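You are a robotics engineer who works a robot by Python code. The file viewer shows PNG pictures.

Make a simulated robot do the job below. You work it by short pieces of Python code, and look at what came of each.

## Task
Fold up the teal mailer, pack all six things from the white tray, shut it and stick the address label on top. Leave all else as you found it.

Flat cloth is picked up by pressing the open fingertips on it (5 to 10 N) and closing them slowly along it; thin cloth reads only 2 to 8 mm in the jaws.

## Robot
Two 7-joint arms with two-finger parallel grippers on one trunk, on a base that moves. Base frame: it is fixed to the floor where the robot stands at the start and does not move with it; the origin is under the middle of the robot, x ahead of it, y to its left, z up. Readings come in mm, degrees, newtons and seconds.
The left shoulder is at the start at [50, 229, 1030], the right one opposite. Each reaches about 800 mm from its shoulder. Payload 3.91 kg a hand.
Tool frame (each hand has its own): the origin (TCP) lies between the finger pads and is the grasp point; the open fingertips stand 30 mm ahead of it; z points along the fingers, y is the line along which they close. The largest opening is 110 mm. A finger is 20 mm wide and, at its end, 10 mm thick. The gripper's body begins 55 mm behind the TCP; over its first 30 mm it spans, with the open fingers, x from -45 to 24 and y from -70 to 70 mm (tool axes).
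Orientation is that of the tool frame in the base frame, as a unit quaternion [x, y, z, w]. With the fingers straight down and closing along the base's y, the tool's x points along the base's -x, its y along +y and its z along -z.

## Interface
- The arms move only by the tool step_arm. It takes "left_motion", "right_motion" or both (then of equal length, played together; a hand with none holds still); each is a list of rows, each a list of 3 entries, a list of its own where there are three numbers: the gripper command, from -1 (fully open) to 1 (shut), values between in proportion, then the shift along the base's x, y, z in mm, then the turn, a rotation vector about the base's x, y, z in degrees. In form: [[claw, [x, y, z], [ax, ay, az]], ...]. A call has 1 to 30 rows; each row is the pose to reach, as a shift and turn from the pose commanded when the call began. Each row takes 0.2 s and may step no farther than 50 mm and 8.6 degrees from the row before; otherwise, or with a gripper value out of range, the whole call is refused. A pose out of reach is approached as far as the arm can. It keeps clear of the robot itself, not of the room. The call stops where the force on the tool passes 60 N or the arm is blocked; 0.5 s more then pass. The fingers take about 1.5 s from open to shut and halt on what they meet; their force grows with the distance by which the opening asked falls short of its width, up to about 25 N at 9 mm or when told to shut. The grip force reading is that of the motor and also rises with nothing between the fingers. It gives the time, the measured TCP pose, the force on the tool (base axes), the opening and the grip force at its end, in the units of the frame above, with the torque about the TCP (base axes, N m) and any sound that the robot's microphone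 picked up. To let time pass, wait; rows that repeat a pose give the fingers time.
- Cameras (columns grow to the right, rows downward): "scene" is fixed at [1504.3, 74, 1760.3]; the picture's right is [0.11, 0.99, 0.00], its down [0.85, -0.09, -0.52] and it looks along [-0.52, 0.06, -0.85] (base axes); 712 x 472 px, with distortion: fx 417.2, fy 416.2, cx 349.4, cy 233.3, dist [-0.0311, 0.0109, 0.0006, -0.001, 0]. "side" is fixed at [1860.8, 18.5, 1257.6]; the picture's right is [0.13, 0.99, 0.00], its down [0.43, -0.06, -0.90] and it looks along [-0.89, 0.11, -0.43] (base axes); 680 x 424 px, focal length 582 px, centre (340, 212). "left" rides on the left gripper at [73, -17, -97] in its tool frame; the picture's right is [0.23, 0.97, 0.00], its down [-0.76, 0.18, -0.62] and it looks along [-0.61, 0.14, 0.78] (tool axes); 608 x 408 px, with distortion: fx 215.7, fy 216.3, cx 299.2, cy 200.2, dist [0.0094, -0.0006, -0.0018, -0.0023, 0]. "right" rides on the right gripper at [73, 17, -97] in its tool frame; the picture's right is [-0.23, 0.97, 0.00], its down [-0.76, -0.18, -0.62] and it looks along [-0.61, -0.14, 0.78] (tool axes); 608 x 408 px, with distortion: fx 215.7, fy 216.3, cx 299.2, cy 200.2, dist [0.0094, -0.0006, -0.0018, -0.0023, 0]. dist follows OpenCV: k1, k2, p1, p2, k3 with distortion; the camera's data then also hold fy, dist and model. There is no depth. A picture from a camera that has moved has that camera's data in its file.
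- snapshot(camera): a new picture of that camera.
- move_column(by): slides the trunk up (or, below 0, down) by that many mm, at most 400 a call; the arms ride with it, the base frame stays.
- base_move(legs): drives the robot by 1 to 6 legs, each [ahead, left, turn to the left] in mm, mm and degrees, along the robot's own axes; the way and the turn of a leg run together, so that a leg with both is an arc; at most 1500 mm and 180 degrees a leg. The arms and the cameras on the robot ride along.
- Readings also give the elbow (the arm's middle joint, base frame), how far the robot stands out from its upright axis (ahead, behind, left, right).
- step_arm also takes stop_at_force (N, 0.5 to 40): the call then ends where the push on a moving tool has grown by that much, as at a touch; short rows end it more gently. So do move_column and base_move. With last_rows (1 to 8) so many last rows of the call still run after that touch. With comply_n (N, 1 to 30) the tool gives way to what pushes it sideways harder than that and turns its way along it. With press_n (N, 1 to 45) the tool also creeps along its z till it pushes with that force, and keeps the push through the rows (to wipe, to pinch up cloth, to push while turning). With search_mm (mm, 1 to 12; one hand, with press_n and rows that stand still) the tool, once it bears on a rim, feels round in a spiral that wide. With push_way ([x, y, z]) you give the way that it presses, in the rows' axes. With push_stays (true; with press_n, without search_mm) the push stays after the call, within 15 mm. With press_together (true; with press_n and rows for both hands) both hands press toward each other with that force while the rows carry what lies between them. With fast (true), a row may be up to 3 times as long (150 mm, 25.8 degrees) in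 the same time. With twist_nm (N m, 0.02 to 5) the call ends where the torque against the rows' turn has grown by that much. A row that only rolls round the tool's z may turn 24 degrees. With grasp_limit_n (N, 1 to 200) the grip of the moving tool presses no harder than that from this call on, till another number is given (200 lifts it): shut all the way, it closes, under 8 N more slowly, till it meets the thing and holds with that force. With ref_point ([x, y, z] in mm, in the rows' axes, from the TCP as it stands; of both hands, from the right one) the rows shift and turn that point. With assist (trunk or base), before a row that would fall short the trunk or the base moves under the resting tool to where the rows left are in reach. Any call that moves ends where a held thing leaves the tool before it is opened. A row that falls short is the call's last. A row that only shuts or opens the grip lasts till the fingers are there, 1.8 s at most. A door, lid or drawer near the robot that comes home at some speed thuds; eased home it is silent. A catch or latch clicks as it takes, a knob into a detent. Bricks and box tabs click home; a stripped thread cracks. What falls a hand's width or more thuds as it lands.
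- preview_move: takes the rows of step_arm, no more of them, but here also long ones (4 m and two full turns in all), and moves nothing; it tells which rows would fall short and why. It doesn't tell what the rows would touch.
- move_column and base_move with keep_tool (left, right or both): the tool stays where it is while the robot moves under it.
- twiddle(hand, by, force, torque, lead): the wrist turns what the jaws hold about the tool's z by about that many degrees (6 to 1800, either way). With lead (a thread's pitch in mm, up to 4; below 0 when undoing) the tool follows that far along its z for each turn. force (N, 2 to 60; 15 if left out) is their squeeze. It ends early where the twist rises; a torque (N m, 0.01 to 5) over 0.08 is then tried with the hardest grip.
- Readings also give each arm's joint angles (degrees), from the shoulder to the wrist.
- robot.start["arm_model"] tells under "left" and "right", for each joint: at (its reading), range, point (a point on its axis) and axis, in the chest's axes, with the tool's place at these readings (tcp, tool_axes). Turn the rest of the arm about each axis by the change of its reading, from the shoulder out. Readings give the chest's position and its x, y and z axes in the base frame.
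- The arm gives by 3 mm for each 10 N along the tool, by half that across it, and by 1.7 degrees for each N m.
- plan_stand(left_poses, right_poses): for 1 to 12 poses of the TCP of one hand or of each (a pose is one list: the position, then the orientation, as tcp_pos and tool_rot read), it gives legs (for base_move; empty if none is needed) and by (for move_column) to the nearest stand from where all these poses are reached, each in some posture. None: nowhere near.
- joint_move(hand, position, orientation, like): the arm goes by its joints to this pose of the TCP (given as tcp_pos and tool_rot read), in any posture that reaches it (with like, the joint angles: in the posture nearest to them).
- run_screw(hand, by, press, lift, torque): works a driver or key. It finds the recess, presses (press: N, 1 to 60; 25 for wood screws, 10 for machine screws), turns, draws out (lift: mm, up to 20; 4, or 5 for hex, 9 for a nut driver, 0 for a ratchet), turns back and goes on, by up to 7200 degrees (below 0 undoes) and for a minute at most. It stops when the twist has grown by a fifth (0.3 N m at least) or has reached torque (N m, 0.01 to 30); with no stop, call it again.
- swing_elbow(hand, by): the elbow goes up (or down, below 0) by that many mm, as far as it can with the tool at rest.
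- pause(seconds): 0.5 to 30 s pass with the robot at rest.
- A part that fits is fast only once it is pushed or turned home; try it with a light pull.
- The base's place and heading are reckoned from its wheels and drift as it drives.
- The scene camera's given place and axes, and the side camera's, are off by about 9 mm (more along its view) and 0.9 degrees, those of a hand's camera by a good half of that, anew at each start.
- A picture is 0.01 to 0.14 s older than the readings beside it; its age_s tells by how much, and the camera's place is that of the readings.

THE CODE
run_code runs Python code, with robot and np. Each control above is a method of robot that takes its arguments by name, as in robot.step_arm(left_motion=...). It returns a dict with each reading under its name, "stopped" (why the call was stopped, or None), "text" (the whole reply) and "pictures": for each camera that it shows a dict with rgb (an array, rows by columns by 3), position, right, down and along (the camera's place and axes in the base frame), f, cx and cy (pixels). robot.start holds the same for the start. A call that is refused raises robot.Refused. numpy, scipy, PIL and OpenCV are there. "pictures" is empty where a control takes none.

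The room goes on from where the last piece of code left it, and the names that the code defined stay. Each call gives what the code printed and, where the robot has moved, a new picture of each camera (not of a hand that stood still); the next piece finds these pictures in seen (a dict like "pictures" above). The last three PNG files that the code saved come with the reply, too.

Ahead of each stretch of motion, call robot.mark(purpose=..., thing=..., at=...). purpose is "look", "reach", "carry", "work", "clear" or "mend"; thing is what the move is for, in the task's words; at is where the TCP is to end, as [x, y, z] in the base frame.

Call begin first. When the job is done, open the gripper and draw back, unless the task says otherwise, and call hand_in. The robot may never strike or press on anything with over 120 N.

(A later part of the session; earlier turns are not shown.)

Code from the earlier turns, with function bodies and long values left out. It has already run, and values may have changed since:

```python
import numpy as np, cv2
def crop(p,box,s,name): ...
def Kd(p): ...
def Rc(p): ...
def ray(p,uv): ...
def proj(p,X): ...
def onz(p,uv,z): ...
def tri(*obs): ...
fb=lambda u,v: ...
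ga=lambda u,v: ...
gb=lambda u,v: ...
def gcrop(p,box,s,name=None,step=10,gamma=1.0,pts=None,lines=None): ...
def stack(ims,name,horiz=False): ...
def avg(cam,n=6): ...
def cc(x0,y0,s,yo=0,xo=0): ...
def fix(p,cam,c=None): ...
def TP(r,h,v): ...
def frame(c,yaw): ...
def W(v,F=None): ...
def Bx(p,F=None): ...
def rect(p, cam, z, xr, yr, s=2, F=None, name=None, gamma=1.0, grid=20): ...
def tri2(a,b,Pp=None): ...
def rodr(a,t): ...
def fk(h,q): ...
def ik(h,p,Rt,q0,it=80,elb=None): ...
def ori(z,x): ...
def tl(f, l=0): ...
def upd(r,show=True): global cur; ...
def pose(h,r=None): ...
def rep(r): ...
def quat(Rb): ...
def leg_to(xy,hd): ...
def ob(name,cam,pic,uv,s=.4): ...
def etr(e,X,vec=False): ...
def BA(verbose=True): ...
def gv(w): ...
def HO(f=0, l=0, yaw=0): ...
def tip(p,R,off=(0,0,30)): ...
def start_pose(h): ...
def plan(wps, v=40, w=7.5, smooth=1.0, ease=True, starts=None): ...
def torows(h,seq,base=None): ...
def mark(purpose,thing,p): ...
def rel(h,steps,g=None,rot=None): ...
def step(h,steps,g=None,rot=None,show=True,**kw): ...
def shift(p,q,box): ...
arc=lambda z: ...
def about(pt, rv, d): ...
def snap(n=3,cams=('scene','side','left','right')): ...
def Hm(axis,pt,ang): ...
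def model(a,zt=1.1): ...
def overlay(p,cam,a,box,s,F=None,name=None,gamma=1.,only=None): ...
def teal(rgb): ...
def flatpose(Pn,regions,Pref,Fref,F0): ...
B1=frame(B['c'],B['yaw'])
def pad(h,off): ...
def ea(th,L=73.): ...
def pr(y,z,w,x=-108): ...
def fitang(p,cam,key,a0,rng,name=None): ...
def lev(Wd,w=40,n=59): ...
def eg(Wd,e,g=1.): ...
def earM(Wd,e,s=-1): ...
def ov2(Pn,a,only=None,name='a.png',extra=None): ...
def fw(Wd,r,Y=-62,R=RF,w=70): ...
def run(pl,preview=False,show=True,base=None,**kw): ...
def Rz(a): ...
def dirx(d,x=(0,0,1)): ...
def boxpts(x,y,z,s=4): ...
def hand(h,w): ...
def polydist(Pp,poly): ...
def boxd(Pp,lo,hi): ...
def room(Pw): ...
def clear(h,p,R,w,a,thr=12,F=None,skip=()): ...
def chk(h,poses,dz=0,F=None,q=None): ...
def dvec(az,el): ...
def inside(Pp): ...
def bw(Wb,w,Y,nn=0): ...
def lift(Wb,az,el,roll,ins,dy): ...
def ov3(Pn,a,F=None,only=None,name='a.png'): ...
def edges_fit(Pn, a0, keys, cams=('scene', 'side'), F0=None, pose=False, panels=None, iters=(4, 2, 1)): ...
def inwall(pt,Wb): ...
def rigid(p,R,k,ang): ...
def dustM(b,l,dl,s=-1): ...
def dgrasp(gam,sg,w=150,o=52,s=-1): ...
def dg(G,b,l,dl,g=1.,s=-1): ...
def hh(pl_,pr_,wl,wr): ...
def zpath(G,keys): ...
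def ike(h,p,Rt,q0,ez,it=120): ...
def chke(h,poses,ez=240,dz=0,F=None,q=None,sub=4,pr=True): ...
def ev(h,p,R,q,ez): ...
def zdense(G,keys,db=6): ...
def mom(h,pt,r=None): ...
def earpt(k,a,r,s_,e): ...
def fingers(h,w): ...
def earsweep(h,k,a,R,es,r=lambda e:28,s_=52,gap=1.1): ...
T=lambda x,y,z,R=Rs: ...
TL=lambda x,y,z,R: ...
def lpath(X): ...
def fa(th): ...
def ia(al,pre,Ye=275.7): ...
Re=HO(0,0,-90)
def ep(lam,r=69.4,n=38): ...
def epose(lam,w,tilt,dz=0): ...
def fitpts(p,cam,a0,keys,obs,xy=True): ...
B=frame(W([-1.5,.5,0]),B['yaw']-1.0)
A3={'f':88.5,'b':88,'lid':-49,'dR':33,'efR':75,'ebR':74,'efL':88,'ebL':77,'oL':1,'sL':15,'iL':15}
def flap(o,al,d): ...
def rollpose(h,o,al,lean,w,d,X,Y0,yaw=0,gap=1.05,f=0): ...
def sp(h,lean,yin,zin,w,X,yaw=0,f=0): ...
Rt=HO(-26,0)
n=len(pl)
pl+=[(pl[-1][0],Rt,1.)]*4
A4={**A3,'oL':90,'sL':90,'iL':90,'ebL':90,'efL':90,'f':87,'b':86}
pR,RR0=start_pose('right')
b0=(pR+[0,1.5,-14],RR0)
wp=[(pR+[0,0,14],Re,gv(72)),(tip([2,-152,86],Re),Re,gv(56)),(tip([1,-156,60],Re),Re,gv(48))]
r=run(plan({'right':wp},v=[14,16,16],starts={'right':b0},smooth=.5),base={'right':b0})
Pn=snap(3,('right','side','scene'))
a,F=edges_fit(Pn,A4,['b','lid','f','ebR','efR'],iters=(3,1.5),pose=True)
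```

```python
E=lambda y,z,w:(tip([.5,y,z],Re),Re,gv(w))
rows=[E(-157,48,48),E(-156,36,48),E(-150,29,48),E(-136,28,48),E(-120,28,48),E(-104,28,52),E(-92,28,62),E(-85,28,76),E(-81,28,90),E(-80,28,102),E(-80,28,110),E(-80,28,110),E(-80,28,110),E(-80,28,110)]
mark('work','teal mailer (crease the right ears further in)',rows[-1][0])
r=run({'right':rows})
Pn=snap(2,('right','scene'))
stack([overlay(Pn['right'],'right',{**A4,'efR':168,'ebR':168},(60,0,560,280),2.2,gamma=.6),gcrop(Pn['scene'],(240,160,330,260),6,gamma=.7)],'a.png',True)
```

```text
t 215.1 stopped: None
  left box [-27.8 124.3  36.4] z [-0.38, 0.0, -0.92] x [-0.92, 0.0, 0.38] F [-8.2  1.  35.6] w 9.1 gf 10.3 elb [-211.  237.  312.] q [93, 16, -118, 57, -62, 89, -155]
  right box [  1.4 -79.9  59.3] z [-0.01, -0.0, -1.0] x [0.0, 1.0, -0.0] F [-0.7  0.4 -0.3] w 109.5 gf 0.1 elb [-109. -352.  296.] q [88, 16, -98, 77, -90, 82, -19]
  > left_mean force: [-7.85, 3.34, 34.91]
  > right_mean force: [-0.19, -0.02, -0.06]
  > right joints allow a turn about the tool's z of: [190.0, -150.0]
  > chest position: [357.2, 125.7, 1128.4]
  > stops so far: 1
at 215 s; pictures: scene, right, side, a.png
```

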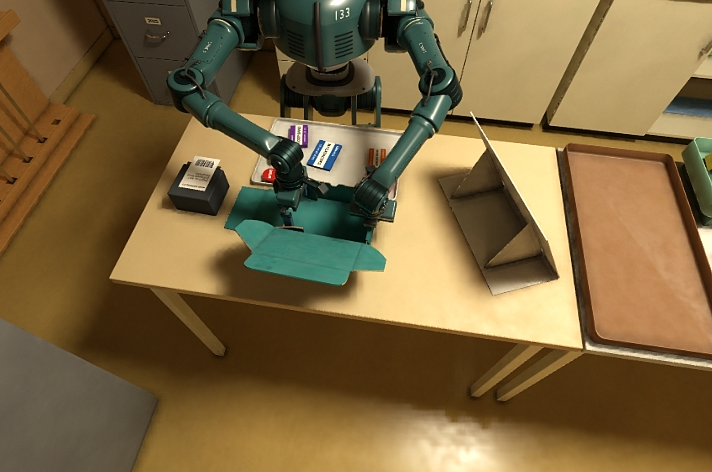

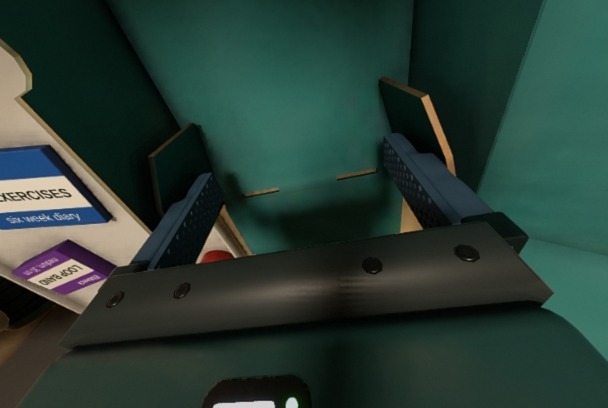

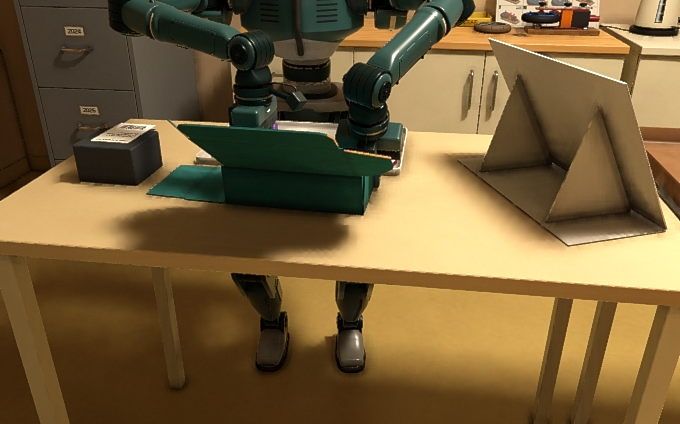

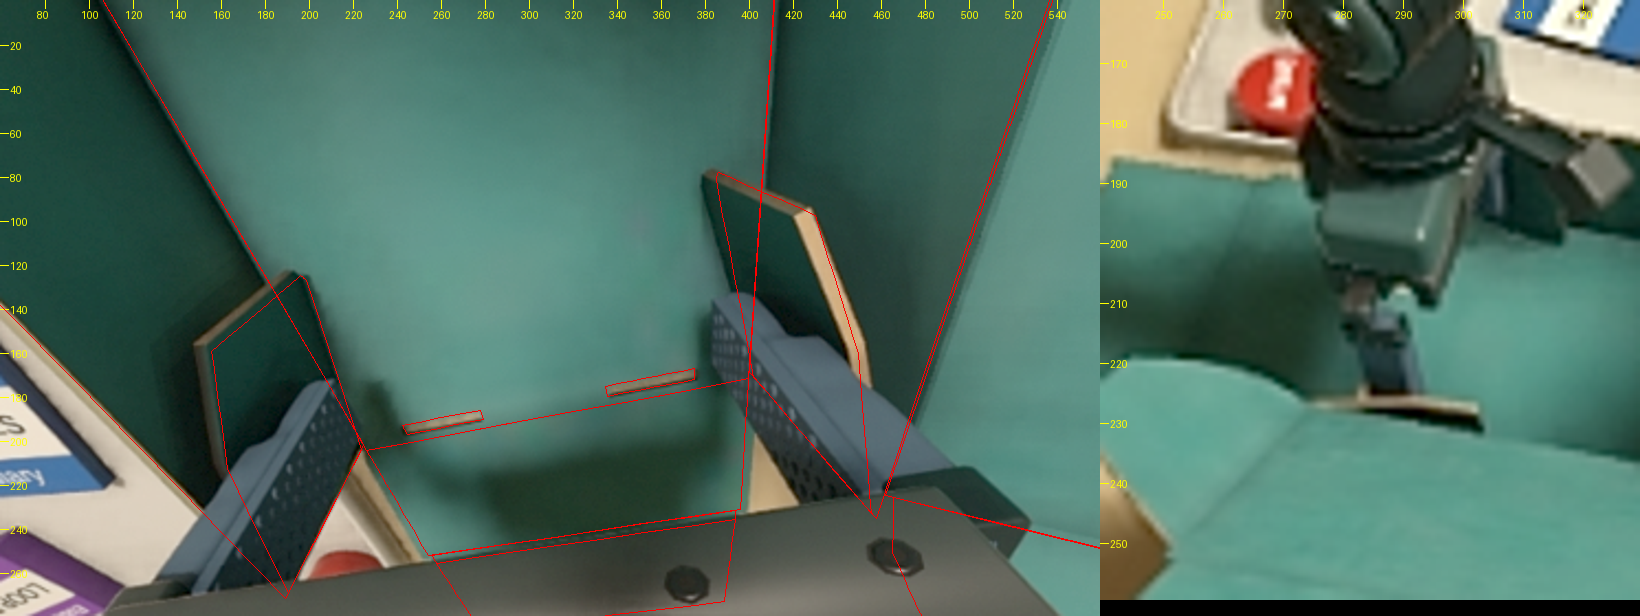

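```python
r=step('right',[[2.5,0,0],[4.5,0,0],[4.5,0,0]],show=False)
Rpr=HO(0,2.3,180);padR=(0,45,30);print(Rpr[:,1])
wp=[(tip([1,-84,40],Re),Re,gv(84)),(tip([0,-92,66],Re),Re,gv(60)),(tip([0,-125,92],HO(0,0,252)),HO(0,0,252),gv(60)),(tip([0,-195,84],HO(0,1,210)),HO(0,1,210),gv(76)),(tip([0,-276,46],Rpr,padR),Rpr,gv(90)),(tip([0,-279,26],Rpr,padR),Rpr,gv(90))]
pl=plan({'right':wp},v=[10,16,28,30,28,16],w=8,smooth=.6)
A5={**A4,'efR':90,'ebR':90}
print([(i,c) for i,(p,R,g) in enumerate(pl['right']) for c in [clear('right',p,R,55*(1-g),A5,thr=8)] if c])
q=chk('right',pl['right'][3::4]+[(tip([0,-279,0],Rpr,padR),Rpr)])
mark('reach','teal mailer (right side flap)',tip([0,-279,1],Rpr,padR))
r=run(pl)
Pn=snap(3,('right','side','scene'))
a,F=edges_fit(Pn,A5,['b','lid','f','ebR','efR'],iters=(3,1.5),pose=True)
stack([overlay(Pn['right'],'right',A5,(40,0,560,280),2.2,gamma=.6),overlay(Pn['scene'],'scene',a,(160,140,330,280),4.2,F,gamma=.7)],'a.png',True)
```

```text
[-0. -1. -0.]
[(3, [('fp', 'ebR', 3.0)])]
[   0. -102.  104.] q [ 92.  21. -96.  82. -87.  85. -14.] err 0.0 reach 487 elbO [-267. -335.  319.] {}
[   0. -157.  118.] q [ 94.  30. -96.  89. -86.  86.  15.] err 0.0 reach 463 elbO [-285. -384.  327.] {}
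[   0. -205.  104.] q [ 93.  39. -97.  94. -87.  83.  43.] err 0.0 reach 445 elbO [-307. -424.  322.] {}
[   0. -234.   63.] q [  90.   43. -100.   95.  -90.   78.   62.] err 0.2 reach 440 elbO [-321. -444.  304.] {}
[   0. -235.   32.] q [  86.   43. -101.   94.  -92.   75.   62.] err 0.0 reach 445 elbO [-319. -442.  291.] {}
t 219.6 stopped: None
  left box [-26.8 123.8  36.2] z [-0.38, -0.0, -0.93] x [-0.93, 0.0, 0.38] F [-8.1  1.1 34.7] w 9.2 gf 10.2 elb [-212.  233.  314.] q [93, 16, -119, 57, -61, 89, -156]
  right box [  -0.7 -235.9   56.5] z [-0.0, 0.04, -1.0] x [1.0, -0.0, -0.0] F [ 0.1 -0.4 -0.5] w 90.4 gf 0.1 elb [-155. -491.  303.] q [90, 43, -101, 96, -90, 77, 62]
  > right joints allow a turn about the tool's z of: [110.0, -230.0]
  > chest position: [357.3, 125.7, 1128.7]
  > stops so far: 1
{'b': 82.0, 'lid': -46.0, 'f': 90.8, 'ebR': 90.0, 'efR': 90.3} [-3.3  1.3  0.1]
at 220 s; pictures: scene, right, side, a.png
```

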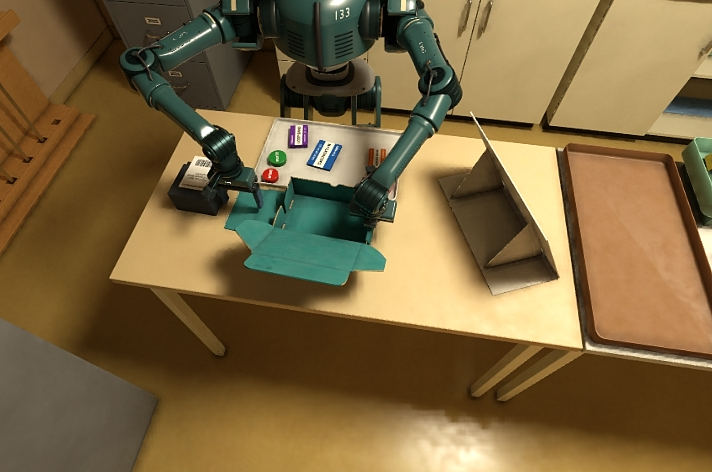

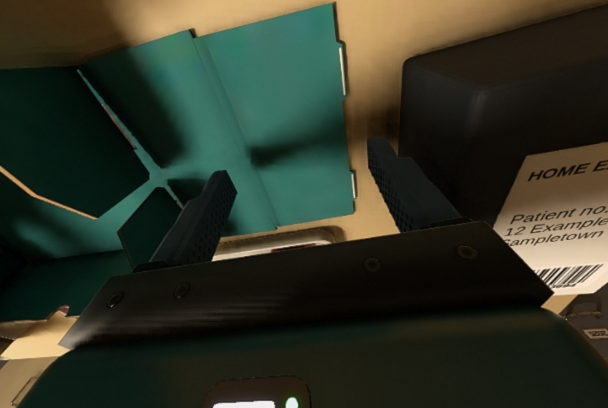

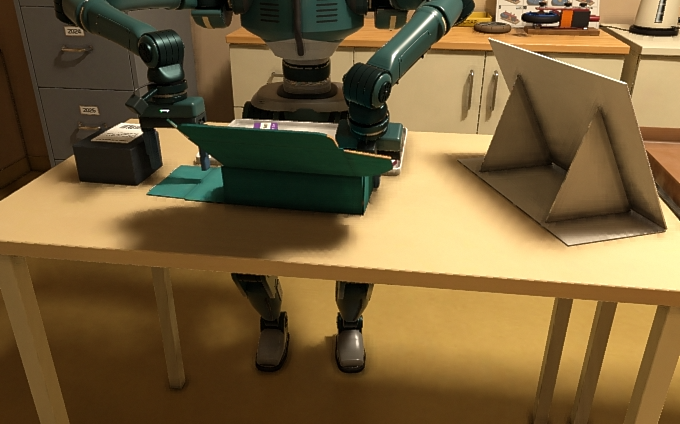

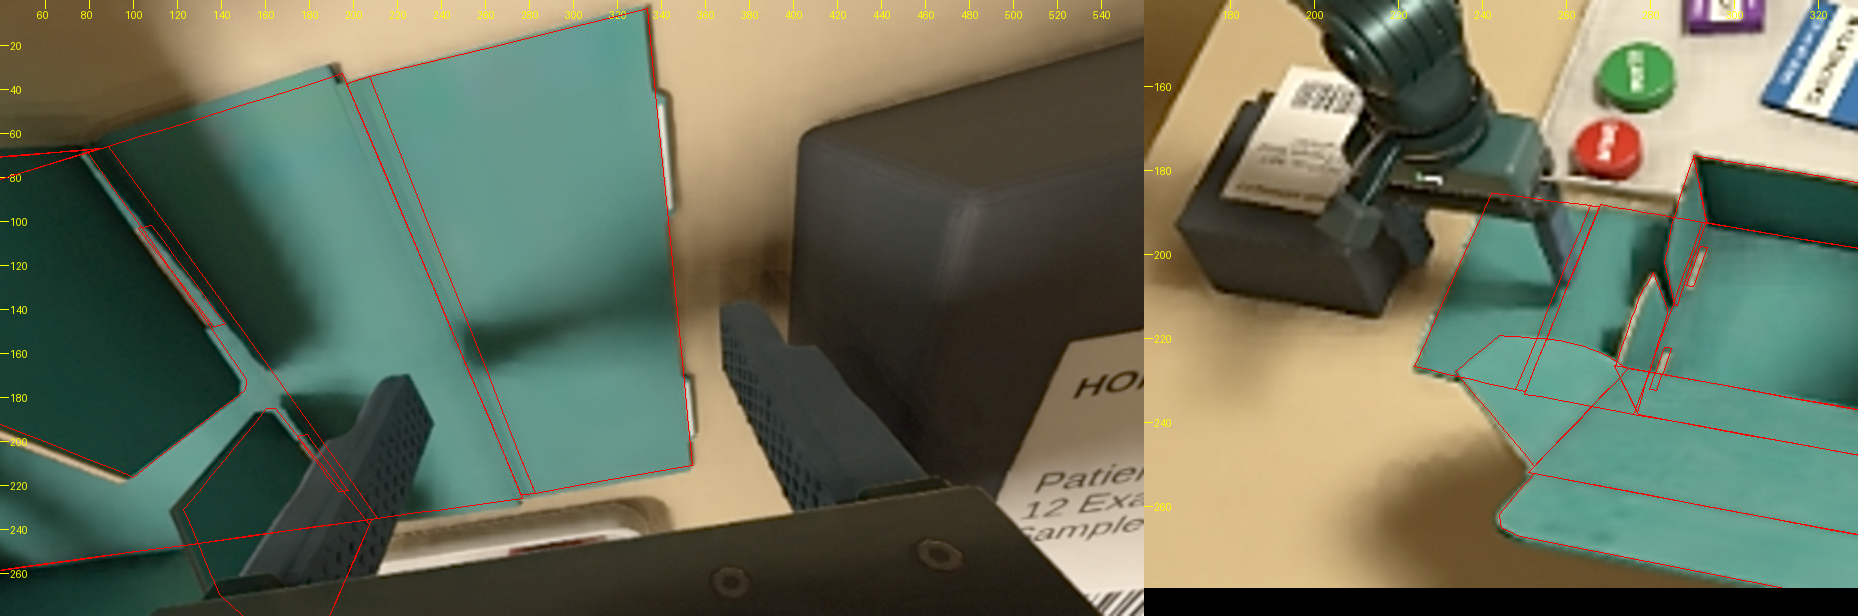

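```python
q=fix(Pn['right'],'right')
for uv,z in(((402,70),0),((398,150),0),((481,92),75),((525,155),75)): print(Bx(onz(q,uv,820+z)))
print(pad('right',padR))
```

```text
[  34.1 -308.7    0. ]
[ -18.7 -309.     0. ]
[  38.8 -308.8   75. ]
[  11.7 -330.4   75. ]
[  -0.7 -279.6   24.7]
at 220 s; pictures: none, as the robot has not moved
```

```python
r=run(plan({'right':[(tip([0,-278.5,4.0],Rpr,padR),Rpr,gv(90))]},v=12),show=False)
r=step('right',[[0,0,-2],[0,0,-3.5],[0,0,-4.5],[0,0,-5.5],[0,0,-6.5],[0,0,-7.5],[0,0,-8.5]],stop_at_force=1.5)
p=pad('right',padR);print(p,pad('right',(0,-55,30)))
assert r['stopped'] and p[2]<1.6 and p[1]<-275
p=p*[0,1,1];m=np.array([1,-1,1]);zt=p[2]-.6
seq=[np.array([0,275.,0])]+[ia(*x,Ye=272.7)-[0,0,.2] for x in((0,1.),(0,2.2),(0,2.6),(3,2.8),(8,3),(15,3.2),(23,3.2),(32,3.3),(41,3.4),(50,3.5),(59,3.6),(68,3.6),(76,3.6),(83,3.6),(87,3.6))]
mark('work','teal mailer (lift the right side flap)',tip([0,-204,72],Rpr,padR))
r=step('right',[s*m+[0,0,zt]-p for s in seq])
print(pad('right',padR),r['right_wrist_torque'])
Pn=snap(2,('right','side','scene'))
stack([gcrop(Pn['right'],(100,0,460,270),3,gamma=.6,step=20),gcrop(Pn['side'],(130,110,260,220),7,gamma=.7)],'a.png',True)
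```

```text
t 222.2 stopped: stopped in row 5 (right hand): the force on the tool changed by as much as was asked; the commanded pose now lies on the row's line, as far along as the tool got
  left box [-24.7 124.5  37. ] z [-0.36, -0.0, -0.93] x [-0.93, 0.0, 0.36] F [ 0.6 -0.   4.4] w 9.2 gf 10.4 elb [-213.  235.  317.] q [93, 17, -119, 58, -62, 88, -155]
  right box [   1.8 -233.4   32.3] z [-0.01, 0.04, -1.0] x [1.0, -0.0, -0.01] F [-0.7  1.2  2.6] w 90.2 gf 0.1 elb [-152. -489.  294.] q [87, 42, -102, 94, -92, 75, 62]
  > right joints allow a turn about the tool's z of: [110.0, -230.0]
  > chest position: [360.1, 126.8, 1128.7]
  > stops so far: 1
  > stopped in row 5 (right hand): the force on the tool changed by as much as was asked; the commanded pose now lies on the row's line, as far along as the tool got
[   1.6 -277.3    0.7] [   1.7 -177.4    4.3]
t 226.5 stopped: None
  left box [-24.8 124.5  36.8] z [-0.36, -0.0, -0.93] x [-0.93, 0.0, 0.36] F [0.3 0.6 4.9] w 9.1 gf 9.8 elb [-213.  237.  316.] q [93, 17, -119, 58, -62, 88, -155]
  right box [   0.7 -160.9  103.1] z [-0.0, 0.04, -1.0] x [1.0, -0.0, -0.0] F [0.2 1.  0.1] w 89.9 gf 0.1 elb [-129. -438.  324.] q [93, 32, -97, 91, -87, 82, 68]
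  > right joints allow a turn about the tool's z of: [100.0, -240.0]
  > chest position: [360.0, 126.6, 1129.0]
  > stops so far: 1
[   0.7 -204.6   71.3] [-0.03, -0.03, 0.01]
at 227 s; pictures: scene, right, left, side, a.png
```

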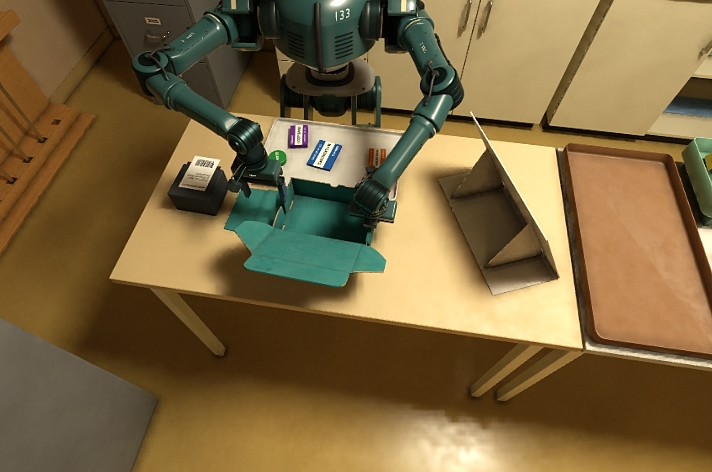

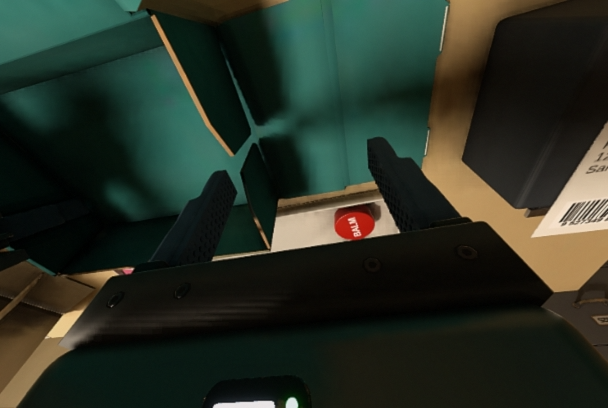

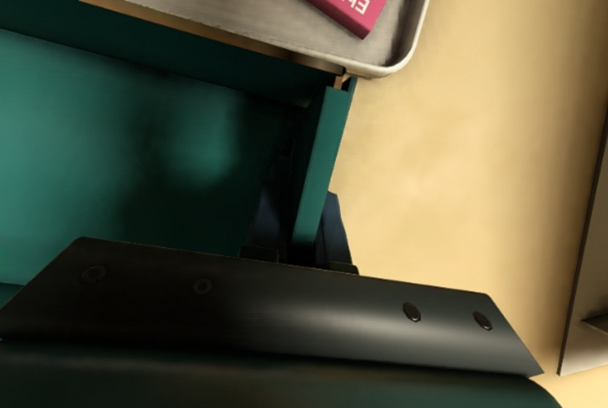

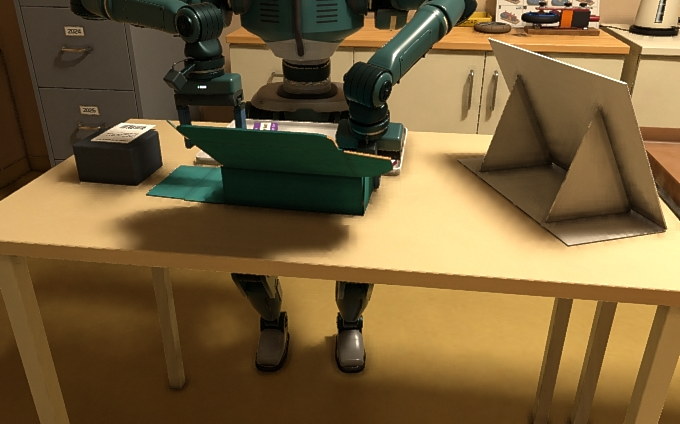

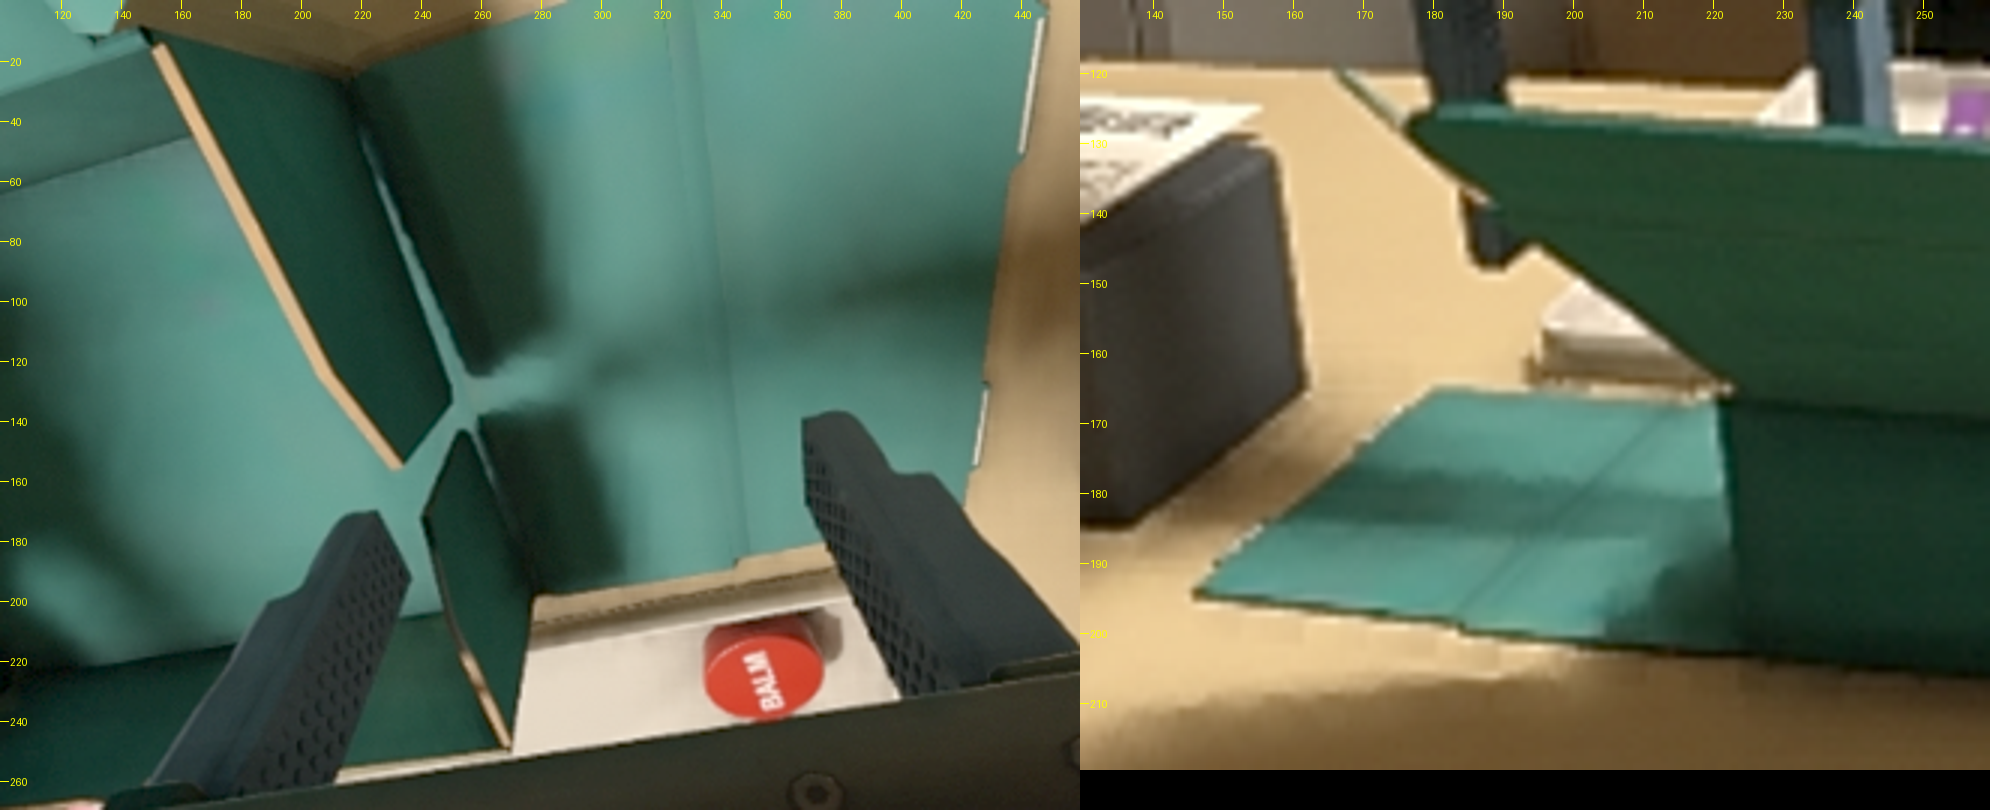

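```python
A5.update(b=82,f=88,lid=-46)
Pn=snap(3,('right','side','scene'))
a,F=edges_fit(Pn,A5,['b','lid','f','ebR','efR'],iters=(3,1.5),pose=True)
stack([overlay(Pn['right'],'right',A5,(100,0,480,270),3,gamma=.6),overlay(Pn['scene'],'scene',a,(190,140,420,300),3.2,gamma=.7)],'a.png',True)
```

```text
{'b': 82.1, 'lid': -46.4, 'f': 89.9, 'ebR': 90.4, 'efR': 89.4} [-1.   1.8  0.3]
at 227 s; pictures: a.png
```

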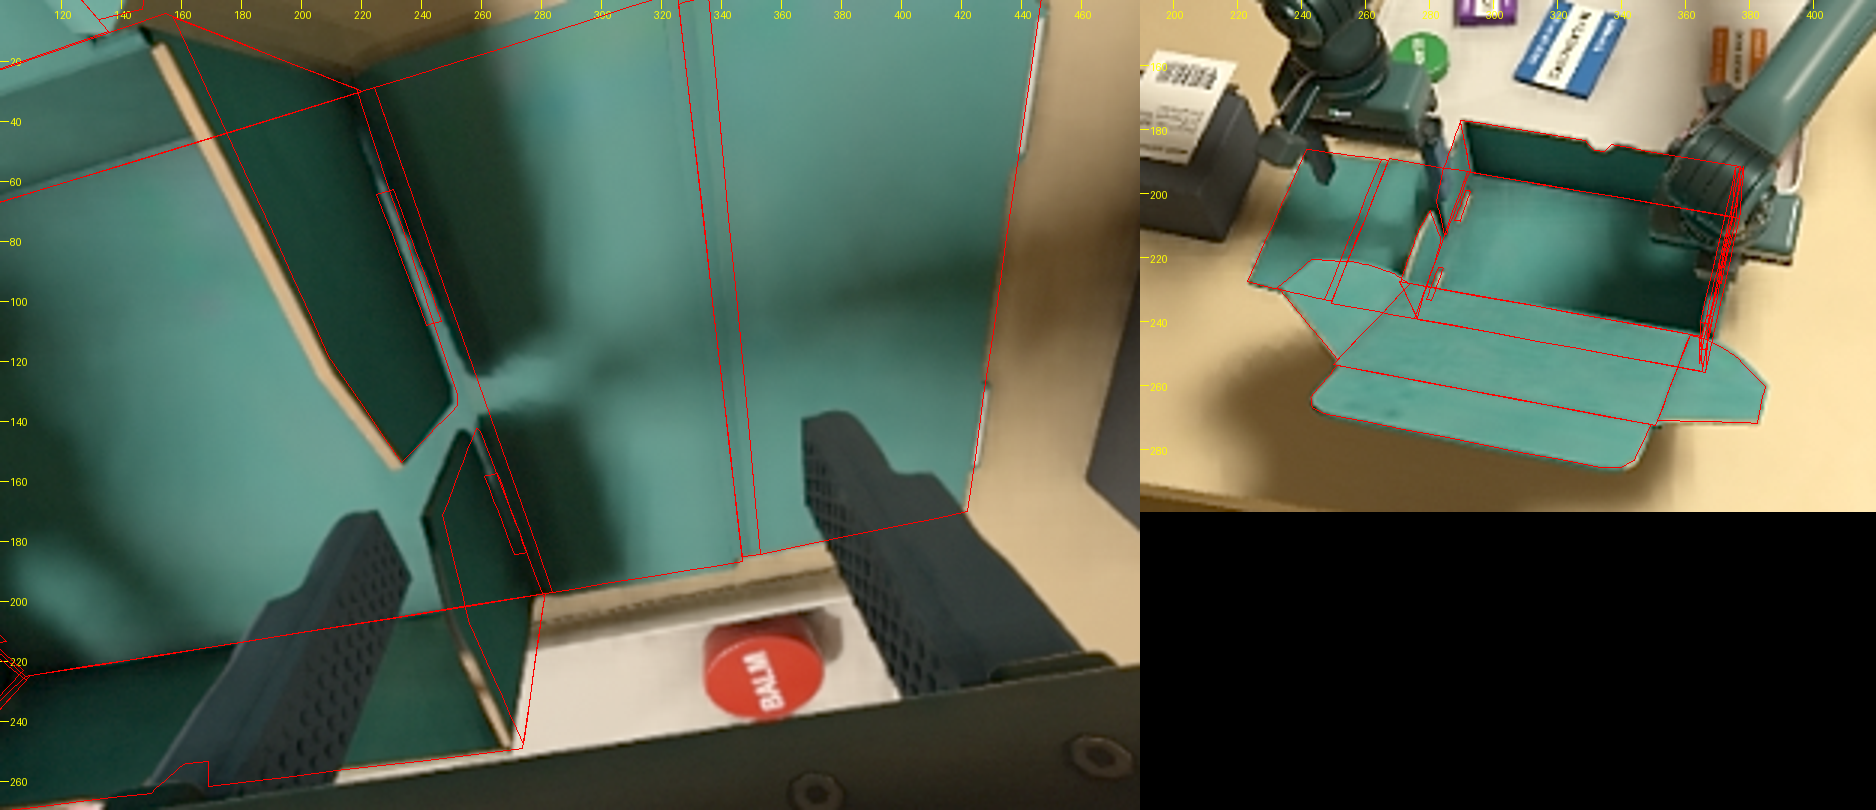

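```python
mark('mend','teal mailer (hold it down by the left wall)',start_pose('left')[0])
r=step('left',[[0,0,-6],[0,0,-12],[0,0,-15],[0,0,-15],[0,0,-15]],g=1.,grasp_limit_n=200,press_n=32,push_way=[0,0,-1],push_stays=True,show=False)
mark('mend','teal mailer (right side flap)',tip([2,-277,1],Rpr,padR))
wp=[(tip([2,-245,66],Rpr,padR),Rpr,gv(90)),(tip([2,-277,30],Rpr,padR),Rpr,gv(90)),(tip([2,-277,4.5],Rpr,padR),Rpr,gv(90))]
r=run(plan({'right':wp},v=[30,28,14],smooth=.7),show=False)
r=step('right',[[0,0,-2],[0,0,-3.5],[0,0,-4.5],[0,0,-5.5],[0,0,-6.5],[0,0,-7.5],[0,0,-8.5]],stop_at_force=1.5)
p=pad('right',padR);print(p)
assert r['stopped'] and p[2]<1.6 and p[1]<-274
d=-271.5-p[1]
r=step('right',[[0,d-2,-.3],[0,d+.5,-.4],[0,d+2,-.4],[0,d+2,-.4],[0,d+2,-.4]])
print(pad('right',padR),np.array(r['right_wrist_torque'])@B['R'])
```

```text
t 231.2 stopped: stopped in row 6 (right hand): the force on the tool changed by as much as was asked; the commanded pose now lies on the row's line, as far along as the tool got
  left box [-23.4 124.4  36.8] z [-0.36, -0.0, -0.93] x [-0.93, 0.0, 0.36] F [-4.7  1.8 31.9] w 9.1 gf 25.6 elb [-215.  237.  312.] q [93, 17, -118, 58, -62, 88, -155]
  right box [   1.3 -233.    31.1] z [0.0, 0.04, -1.0] x [1.0, 0.0, 0.0] F [1.5 0.6 1. ] w 90.4 gf 0.0 elb [-151. -487.  292.] q [88, 42, -102, 94, -92, 75, 62]
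  > left_still pressing with: 32
  > right joints allow a turn about the tool's z of: [110.0, -230.0]
  > chest position: [358.3, 126.6, 1125.2]
  > stops so far: 1
  > stopped in row 6 (right hand): the force on the tool changed by as much as was asked; the commanded pose now lies on the row's line, as far along as the tool got
[   1.4 -276.9   -0.5]
t 232.3 stopped: None
  left box [-23.4 124.4  36.8] z [-0.36, -0.0, -0.93] x [-0.93, 0.0, 0.36] F [-5.6  0.9 31.4] w 9.1 gf 25.1 elb [-215.  237.  312.] q [93, 17, -118, 58, -62, 88, -155]
  right box [   0.9 -227.7   31.1] z [-0.0, 0.03, -1.0] x [1.0, -0.0, -0.0] F [ 0.6 -2.   2. ] w 90.7 gf 0.7 elb [-146. -481.  290.] q [88, 41, -102, 94, -92, 75, 62]
  > left_mean force: [-4.0, 2.66, 31.19]
  > left_still pressing with: 32
  > right_mean force: [-0.31, -1.48, 1.78]
  > right joints allow a turn about the tool's z of: [110.0, -230.0]
  > chest position: [358.2, 126.5, 1125.2]
  > stops so far: 1
[   0.9 -271.6   -0.4] [-0.2 -0.   0. ]
at 232 s; pictures: scene, right, side
```

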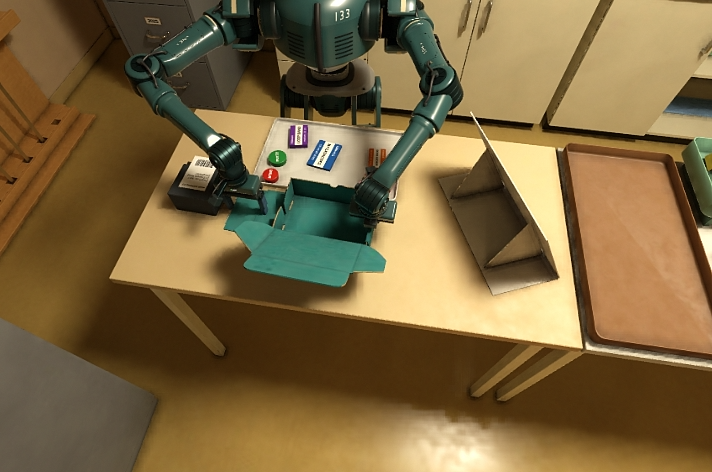

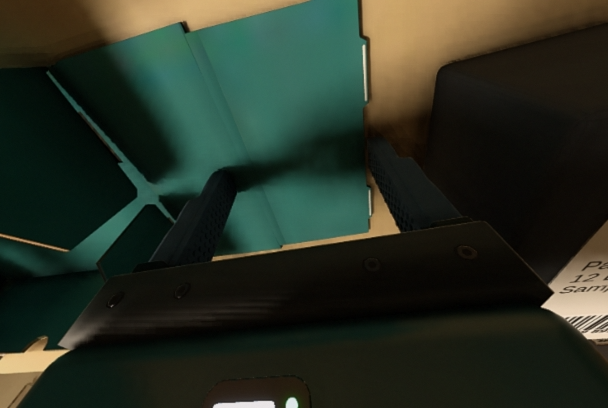

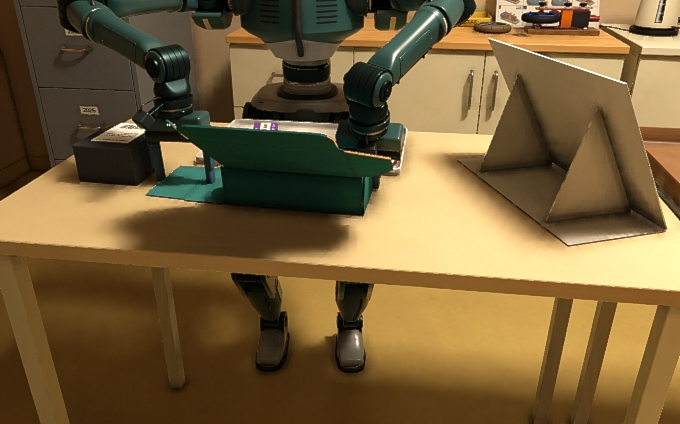

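```python
r=step('right',[[0,1,.2],[0,1.5,.4],[0,1.5,.4],[0,1.5,.4]],press_n=5,push_way=[0,1,0])
print(pad('right',padR),np.array(r['right_wrist_torque'])@B['R'])
Pn=snap(2,('right',))
gcrop(Pn['right'],(330,110,410,200),9,'a.png',gamma=.45)
```

```text
t 233.3 stopped: None
  left box [-23.4 124.3  36.8] z [-0.36, -0.0, -0.93] x [-0.93, 0.0, 0.36] F [-4.6  1.2 30.5] w 9.1 gf 24.8 elb [-215.  237.  312.] q [93, 17, -118, 58, -62, 88, -155]
  right box [   1.8 -225.4   31.8] z [-0.0, 0.03, -1.0] x [1.0, 0.0, -0.0] F [-0.2 -3.6  1.7] w 91.1 gf 2.0 elb [-145. -481.  292.] q [88, 41, -102, 93, -92, 75, 63]
  > left_mean force: [-3.65, 2.37, 31.01]
  > left_still pressing with: 32
  > right_mean force: [-0.67, -3.99, 2.27]
  > right joints allow a turn about the tool's z of: [110.0, -230.0]
  > chest position: [358.2, 126.3, 1125.2]
  > stops so far: 1
[   1.8 -269.5    0.5] [-0.2  0.   0. ]
at 233 s; pictures: scene, side, a.png
```

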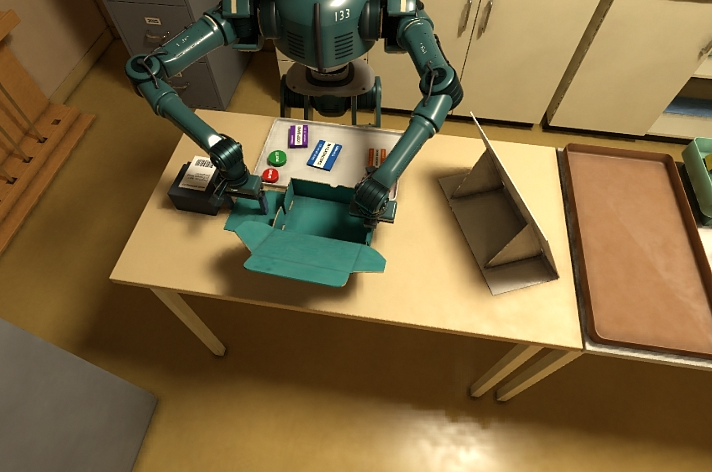

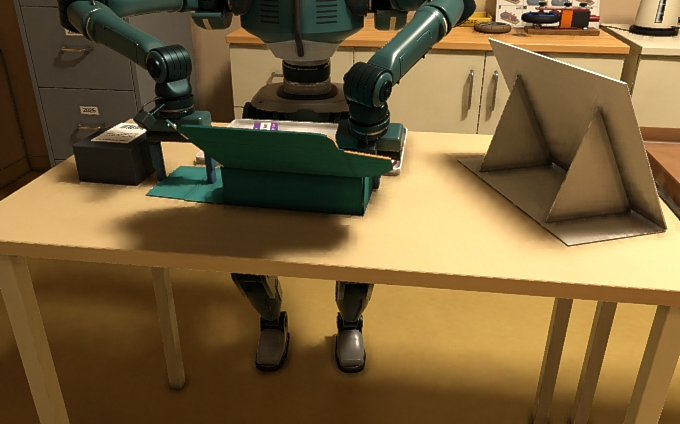

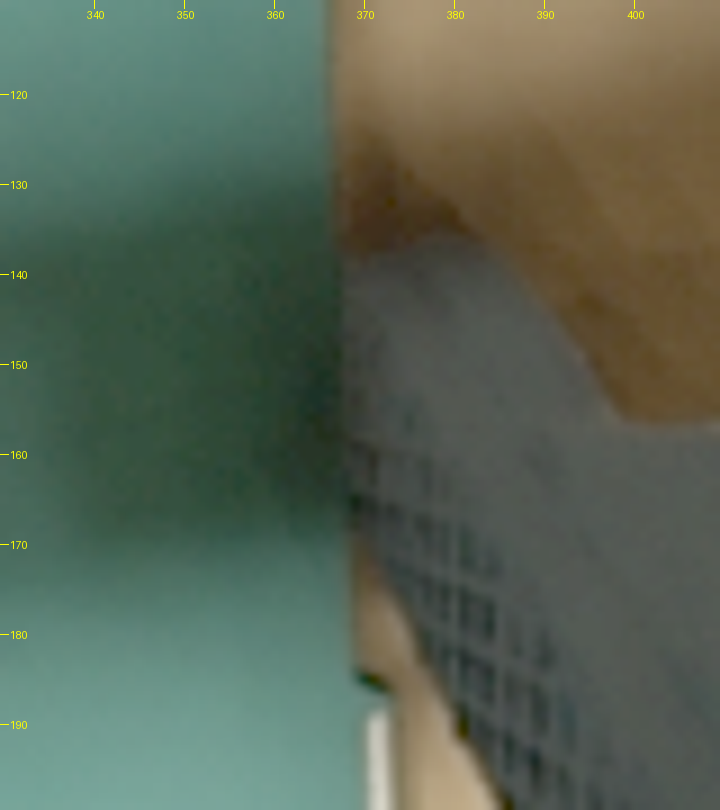

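```python
seq=[ia(*x)-ia(0,3.) for x in((0,3.3),(3,3.6),(8,3.8),(15,3.8),(23,3.8),(32,3.8),(41,3.8),(50,3.8),(59,3.8),(68,3.8),(76,3.8),(82,3.8),(85,3.8))]
mark('work','teal mailer (lift the right side flap)',tip([0,-204,72],Rpr,padR))
r=step('right',[s*m+[0,0,.6*(i>0)] for i,s in enumerate(seq)])
print(pad('right',padR),r['right_wrist_torque'])
Pn=snap(2,('right','side','scene'))
stack([gcrop(Pn['right'],(100,0,460,270),3,gamma=.6,step=20),gcrop(Pn['side'],(130,110,260,220),7,gamma=.7)],'a.png',True)
```

```text
t 236.2 stopped: None
  left box [-23.4 124.4  36.8] z [-0.36, -0.0, -0.93] x [-0.93, 0.0, 0.36] F [-4.9  2.1 31.3] w 9.1 gf 25.3 elb [-215.  237.  312.] q [93, 17, -118, 58, -62, 88, -155]
  right box [   2.  -158.7  102.8] z [-0.0, 0.04, -1.0] x [1.0, 0.0, -0.0] F [ 1.  -2.1  1. ] w 90.7 gf 0.5 elb [-125. -434.  320.] q [93, 32, -97, 90, -86, 83, 68]
  > left_still pressing with: 32
  > right joints allow a turn about the tool's z of: [100.0, -240.0]
  > chest position: [358.3, 126.5, 1125.2]
  > stops so far: 1
[   2.  -202.6   71.2] [-0.05, 0.01, 0.02]
at 236 s; pictures: scene, right, side, a.png
```

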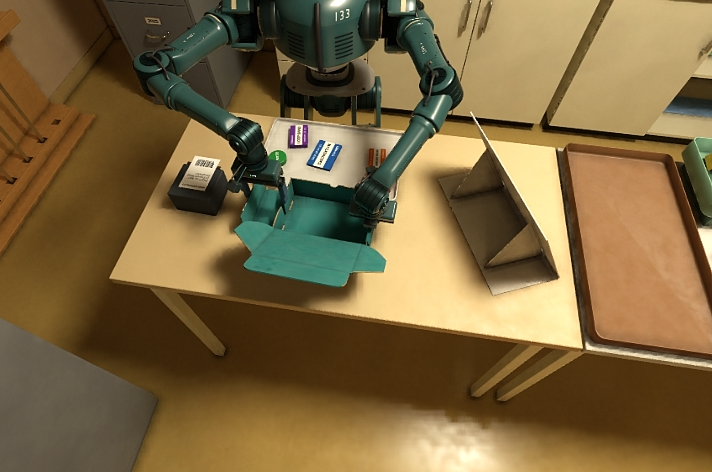

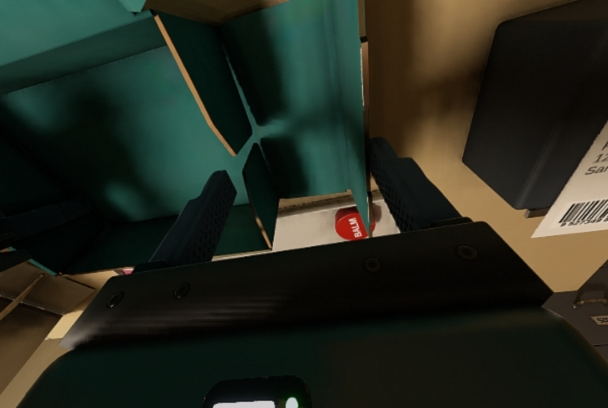

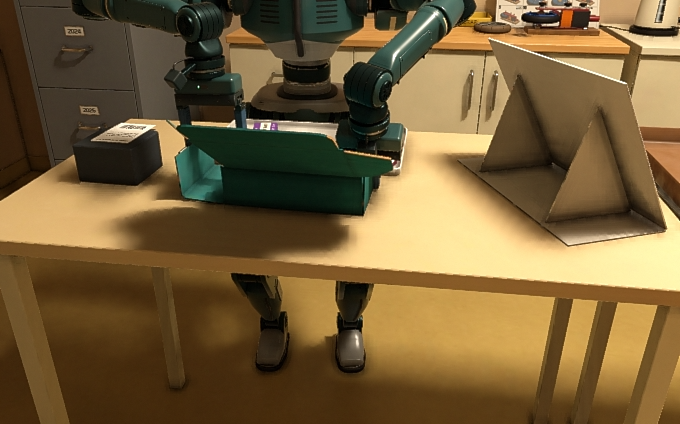

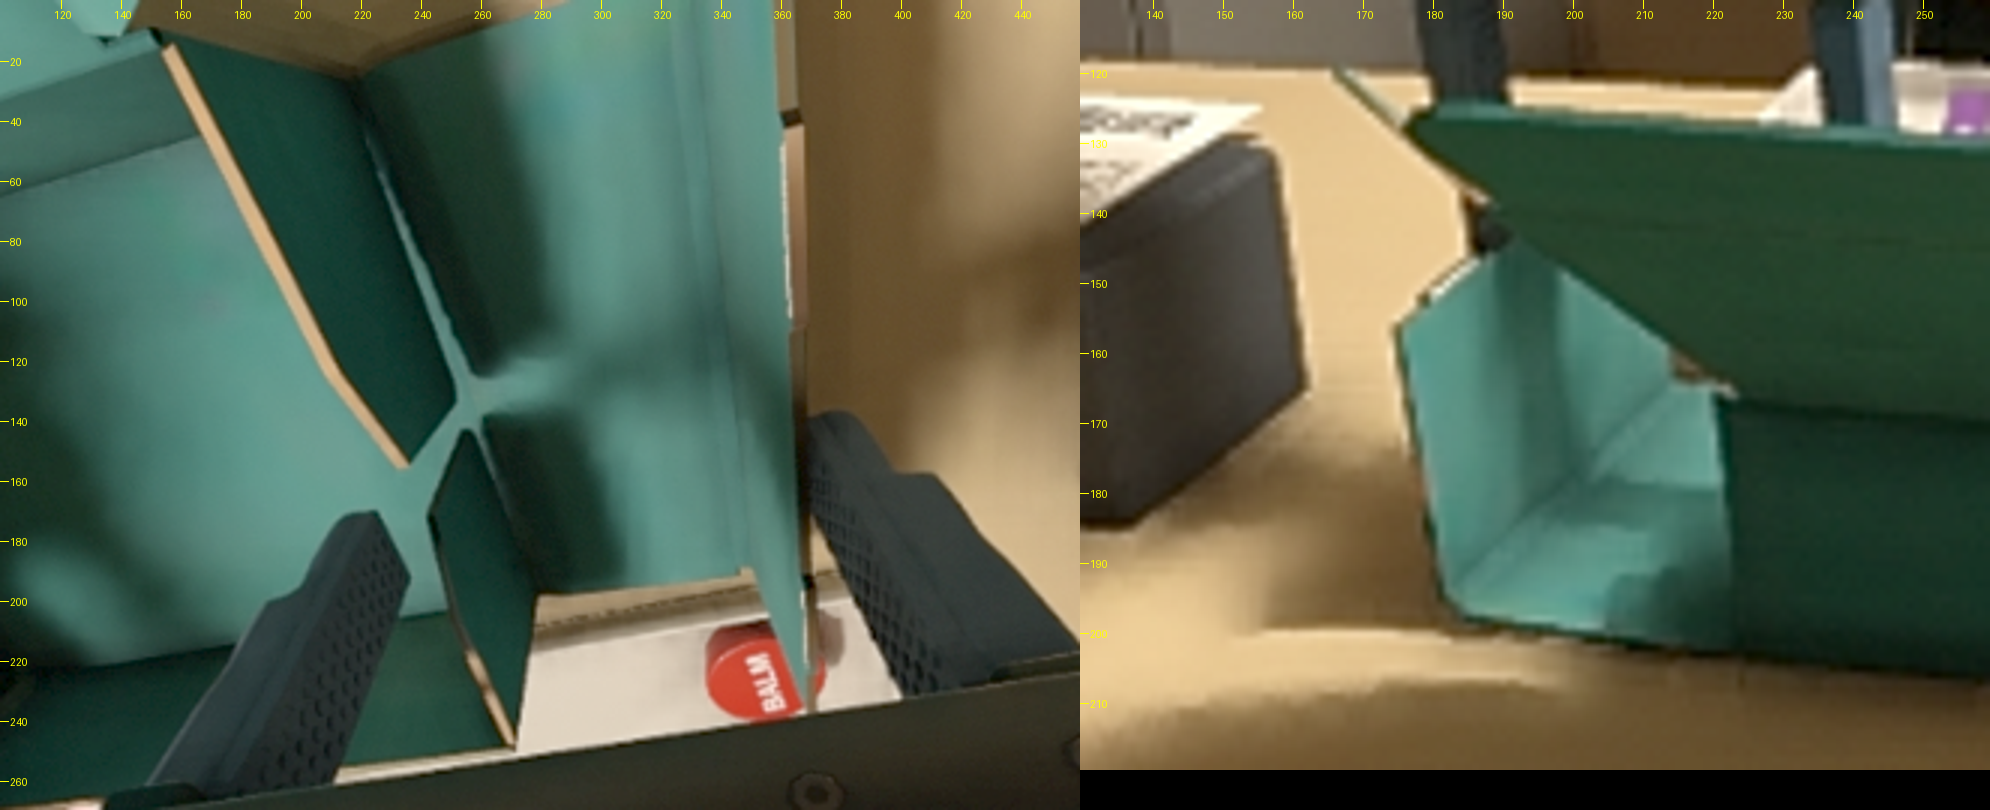

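```python
Rqr=HO(0,-5,180);inR=(0,-10,30)
mark('reach','teal mailer (behind the right side flap)',tip([2,-268,16],Rqr,inR))
wp=[(tip([2,-226,73],Rpr,padR),Rpr,gv(76)),(tip([2,-266,73],HO(0,-2,180),(0,16,30)),HO(0,-2,180),gv(30)),(tip([2,-271,56],Rqr,inR),Rqr,1.)]
pl=plan({'right':wp},v=[14,15,13],smooth=.6)
print([(i,c) for i,(p,R,g) in enumerate(pl['right']) for c in [clear('right',p,R,55*(1-g),{**A5,'sR':17,'iR':17},thr=7)] if c])
r=run(pl)
Pn=snap(3,('right','side','scene'))
a,F=edges_fit(Pn,{**A5,'oR':1,'sR':17,'iR':17},['oR','sR','iR'],iters=(3,1.5),pose=True)
stack([overlay(Pn['right'],'right',a,(0,0,500,280),2.2,frame(W([2,2,0]),B['yaw']),gamma=.6),overlay(Pn['side'],'side',a,(90,90,260,220),4.6,F,gamma=.7)],'a.png',True)
```

```text
[]
t 239.4 stopped: None
  left box [-23.3 124.5  36.8] z [-0.36, -0.01, -0.93] x [-0.93, -0.0, 0.36] F [-4.9  0.8 31.3] w 9.1 gf 25.1 elb [-213.  236.  313.] q [94, 17, -118, 58, -62, 88, -155]
  right box [   2.3 -277.2   85.5] z [-0.0, -0.08, -1.0] x [1.0, 0.0, -0.0] F [-0.2  0.2  0.4] w 0.1 gf 19.5 elb [-162. -508.  317.] q [96, 46, -103, 97, -89, 85, 60]
  > left_still pressing with: 32
  > right joints allow a turn about the tool's z of: [110.0, -230.0]
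  > chest position: [358.5, 126.7, 1121.6]
  > stops so far: 1
{'oR': 3.8, 'sR': -19.4, 'iR': 47.5} [0.1 1.6 0.7]
at 239 s; pictures: scene, right, side, a.png
```

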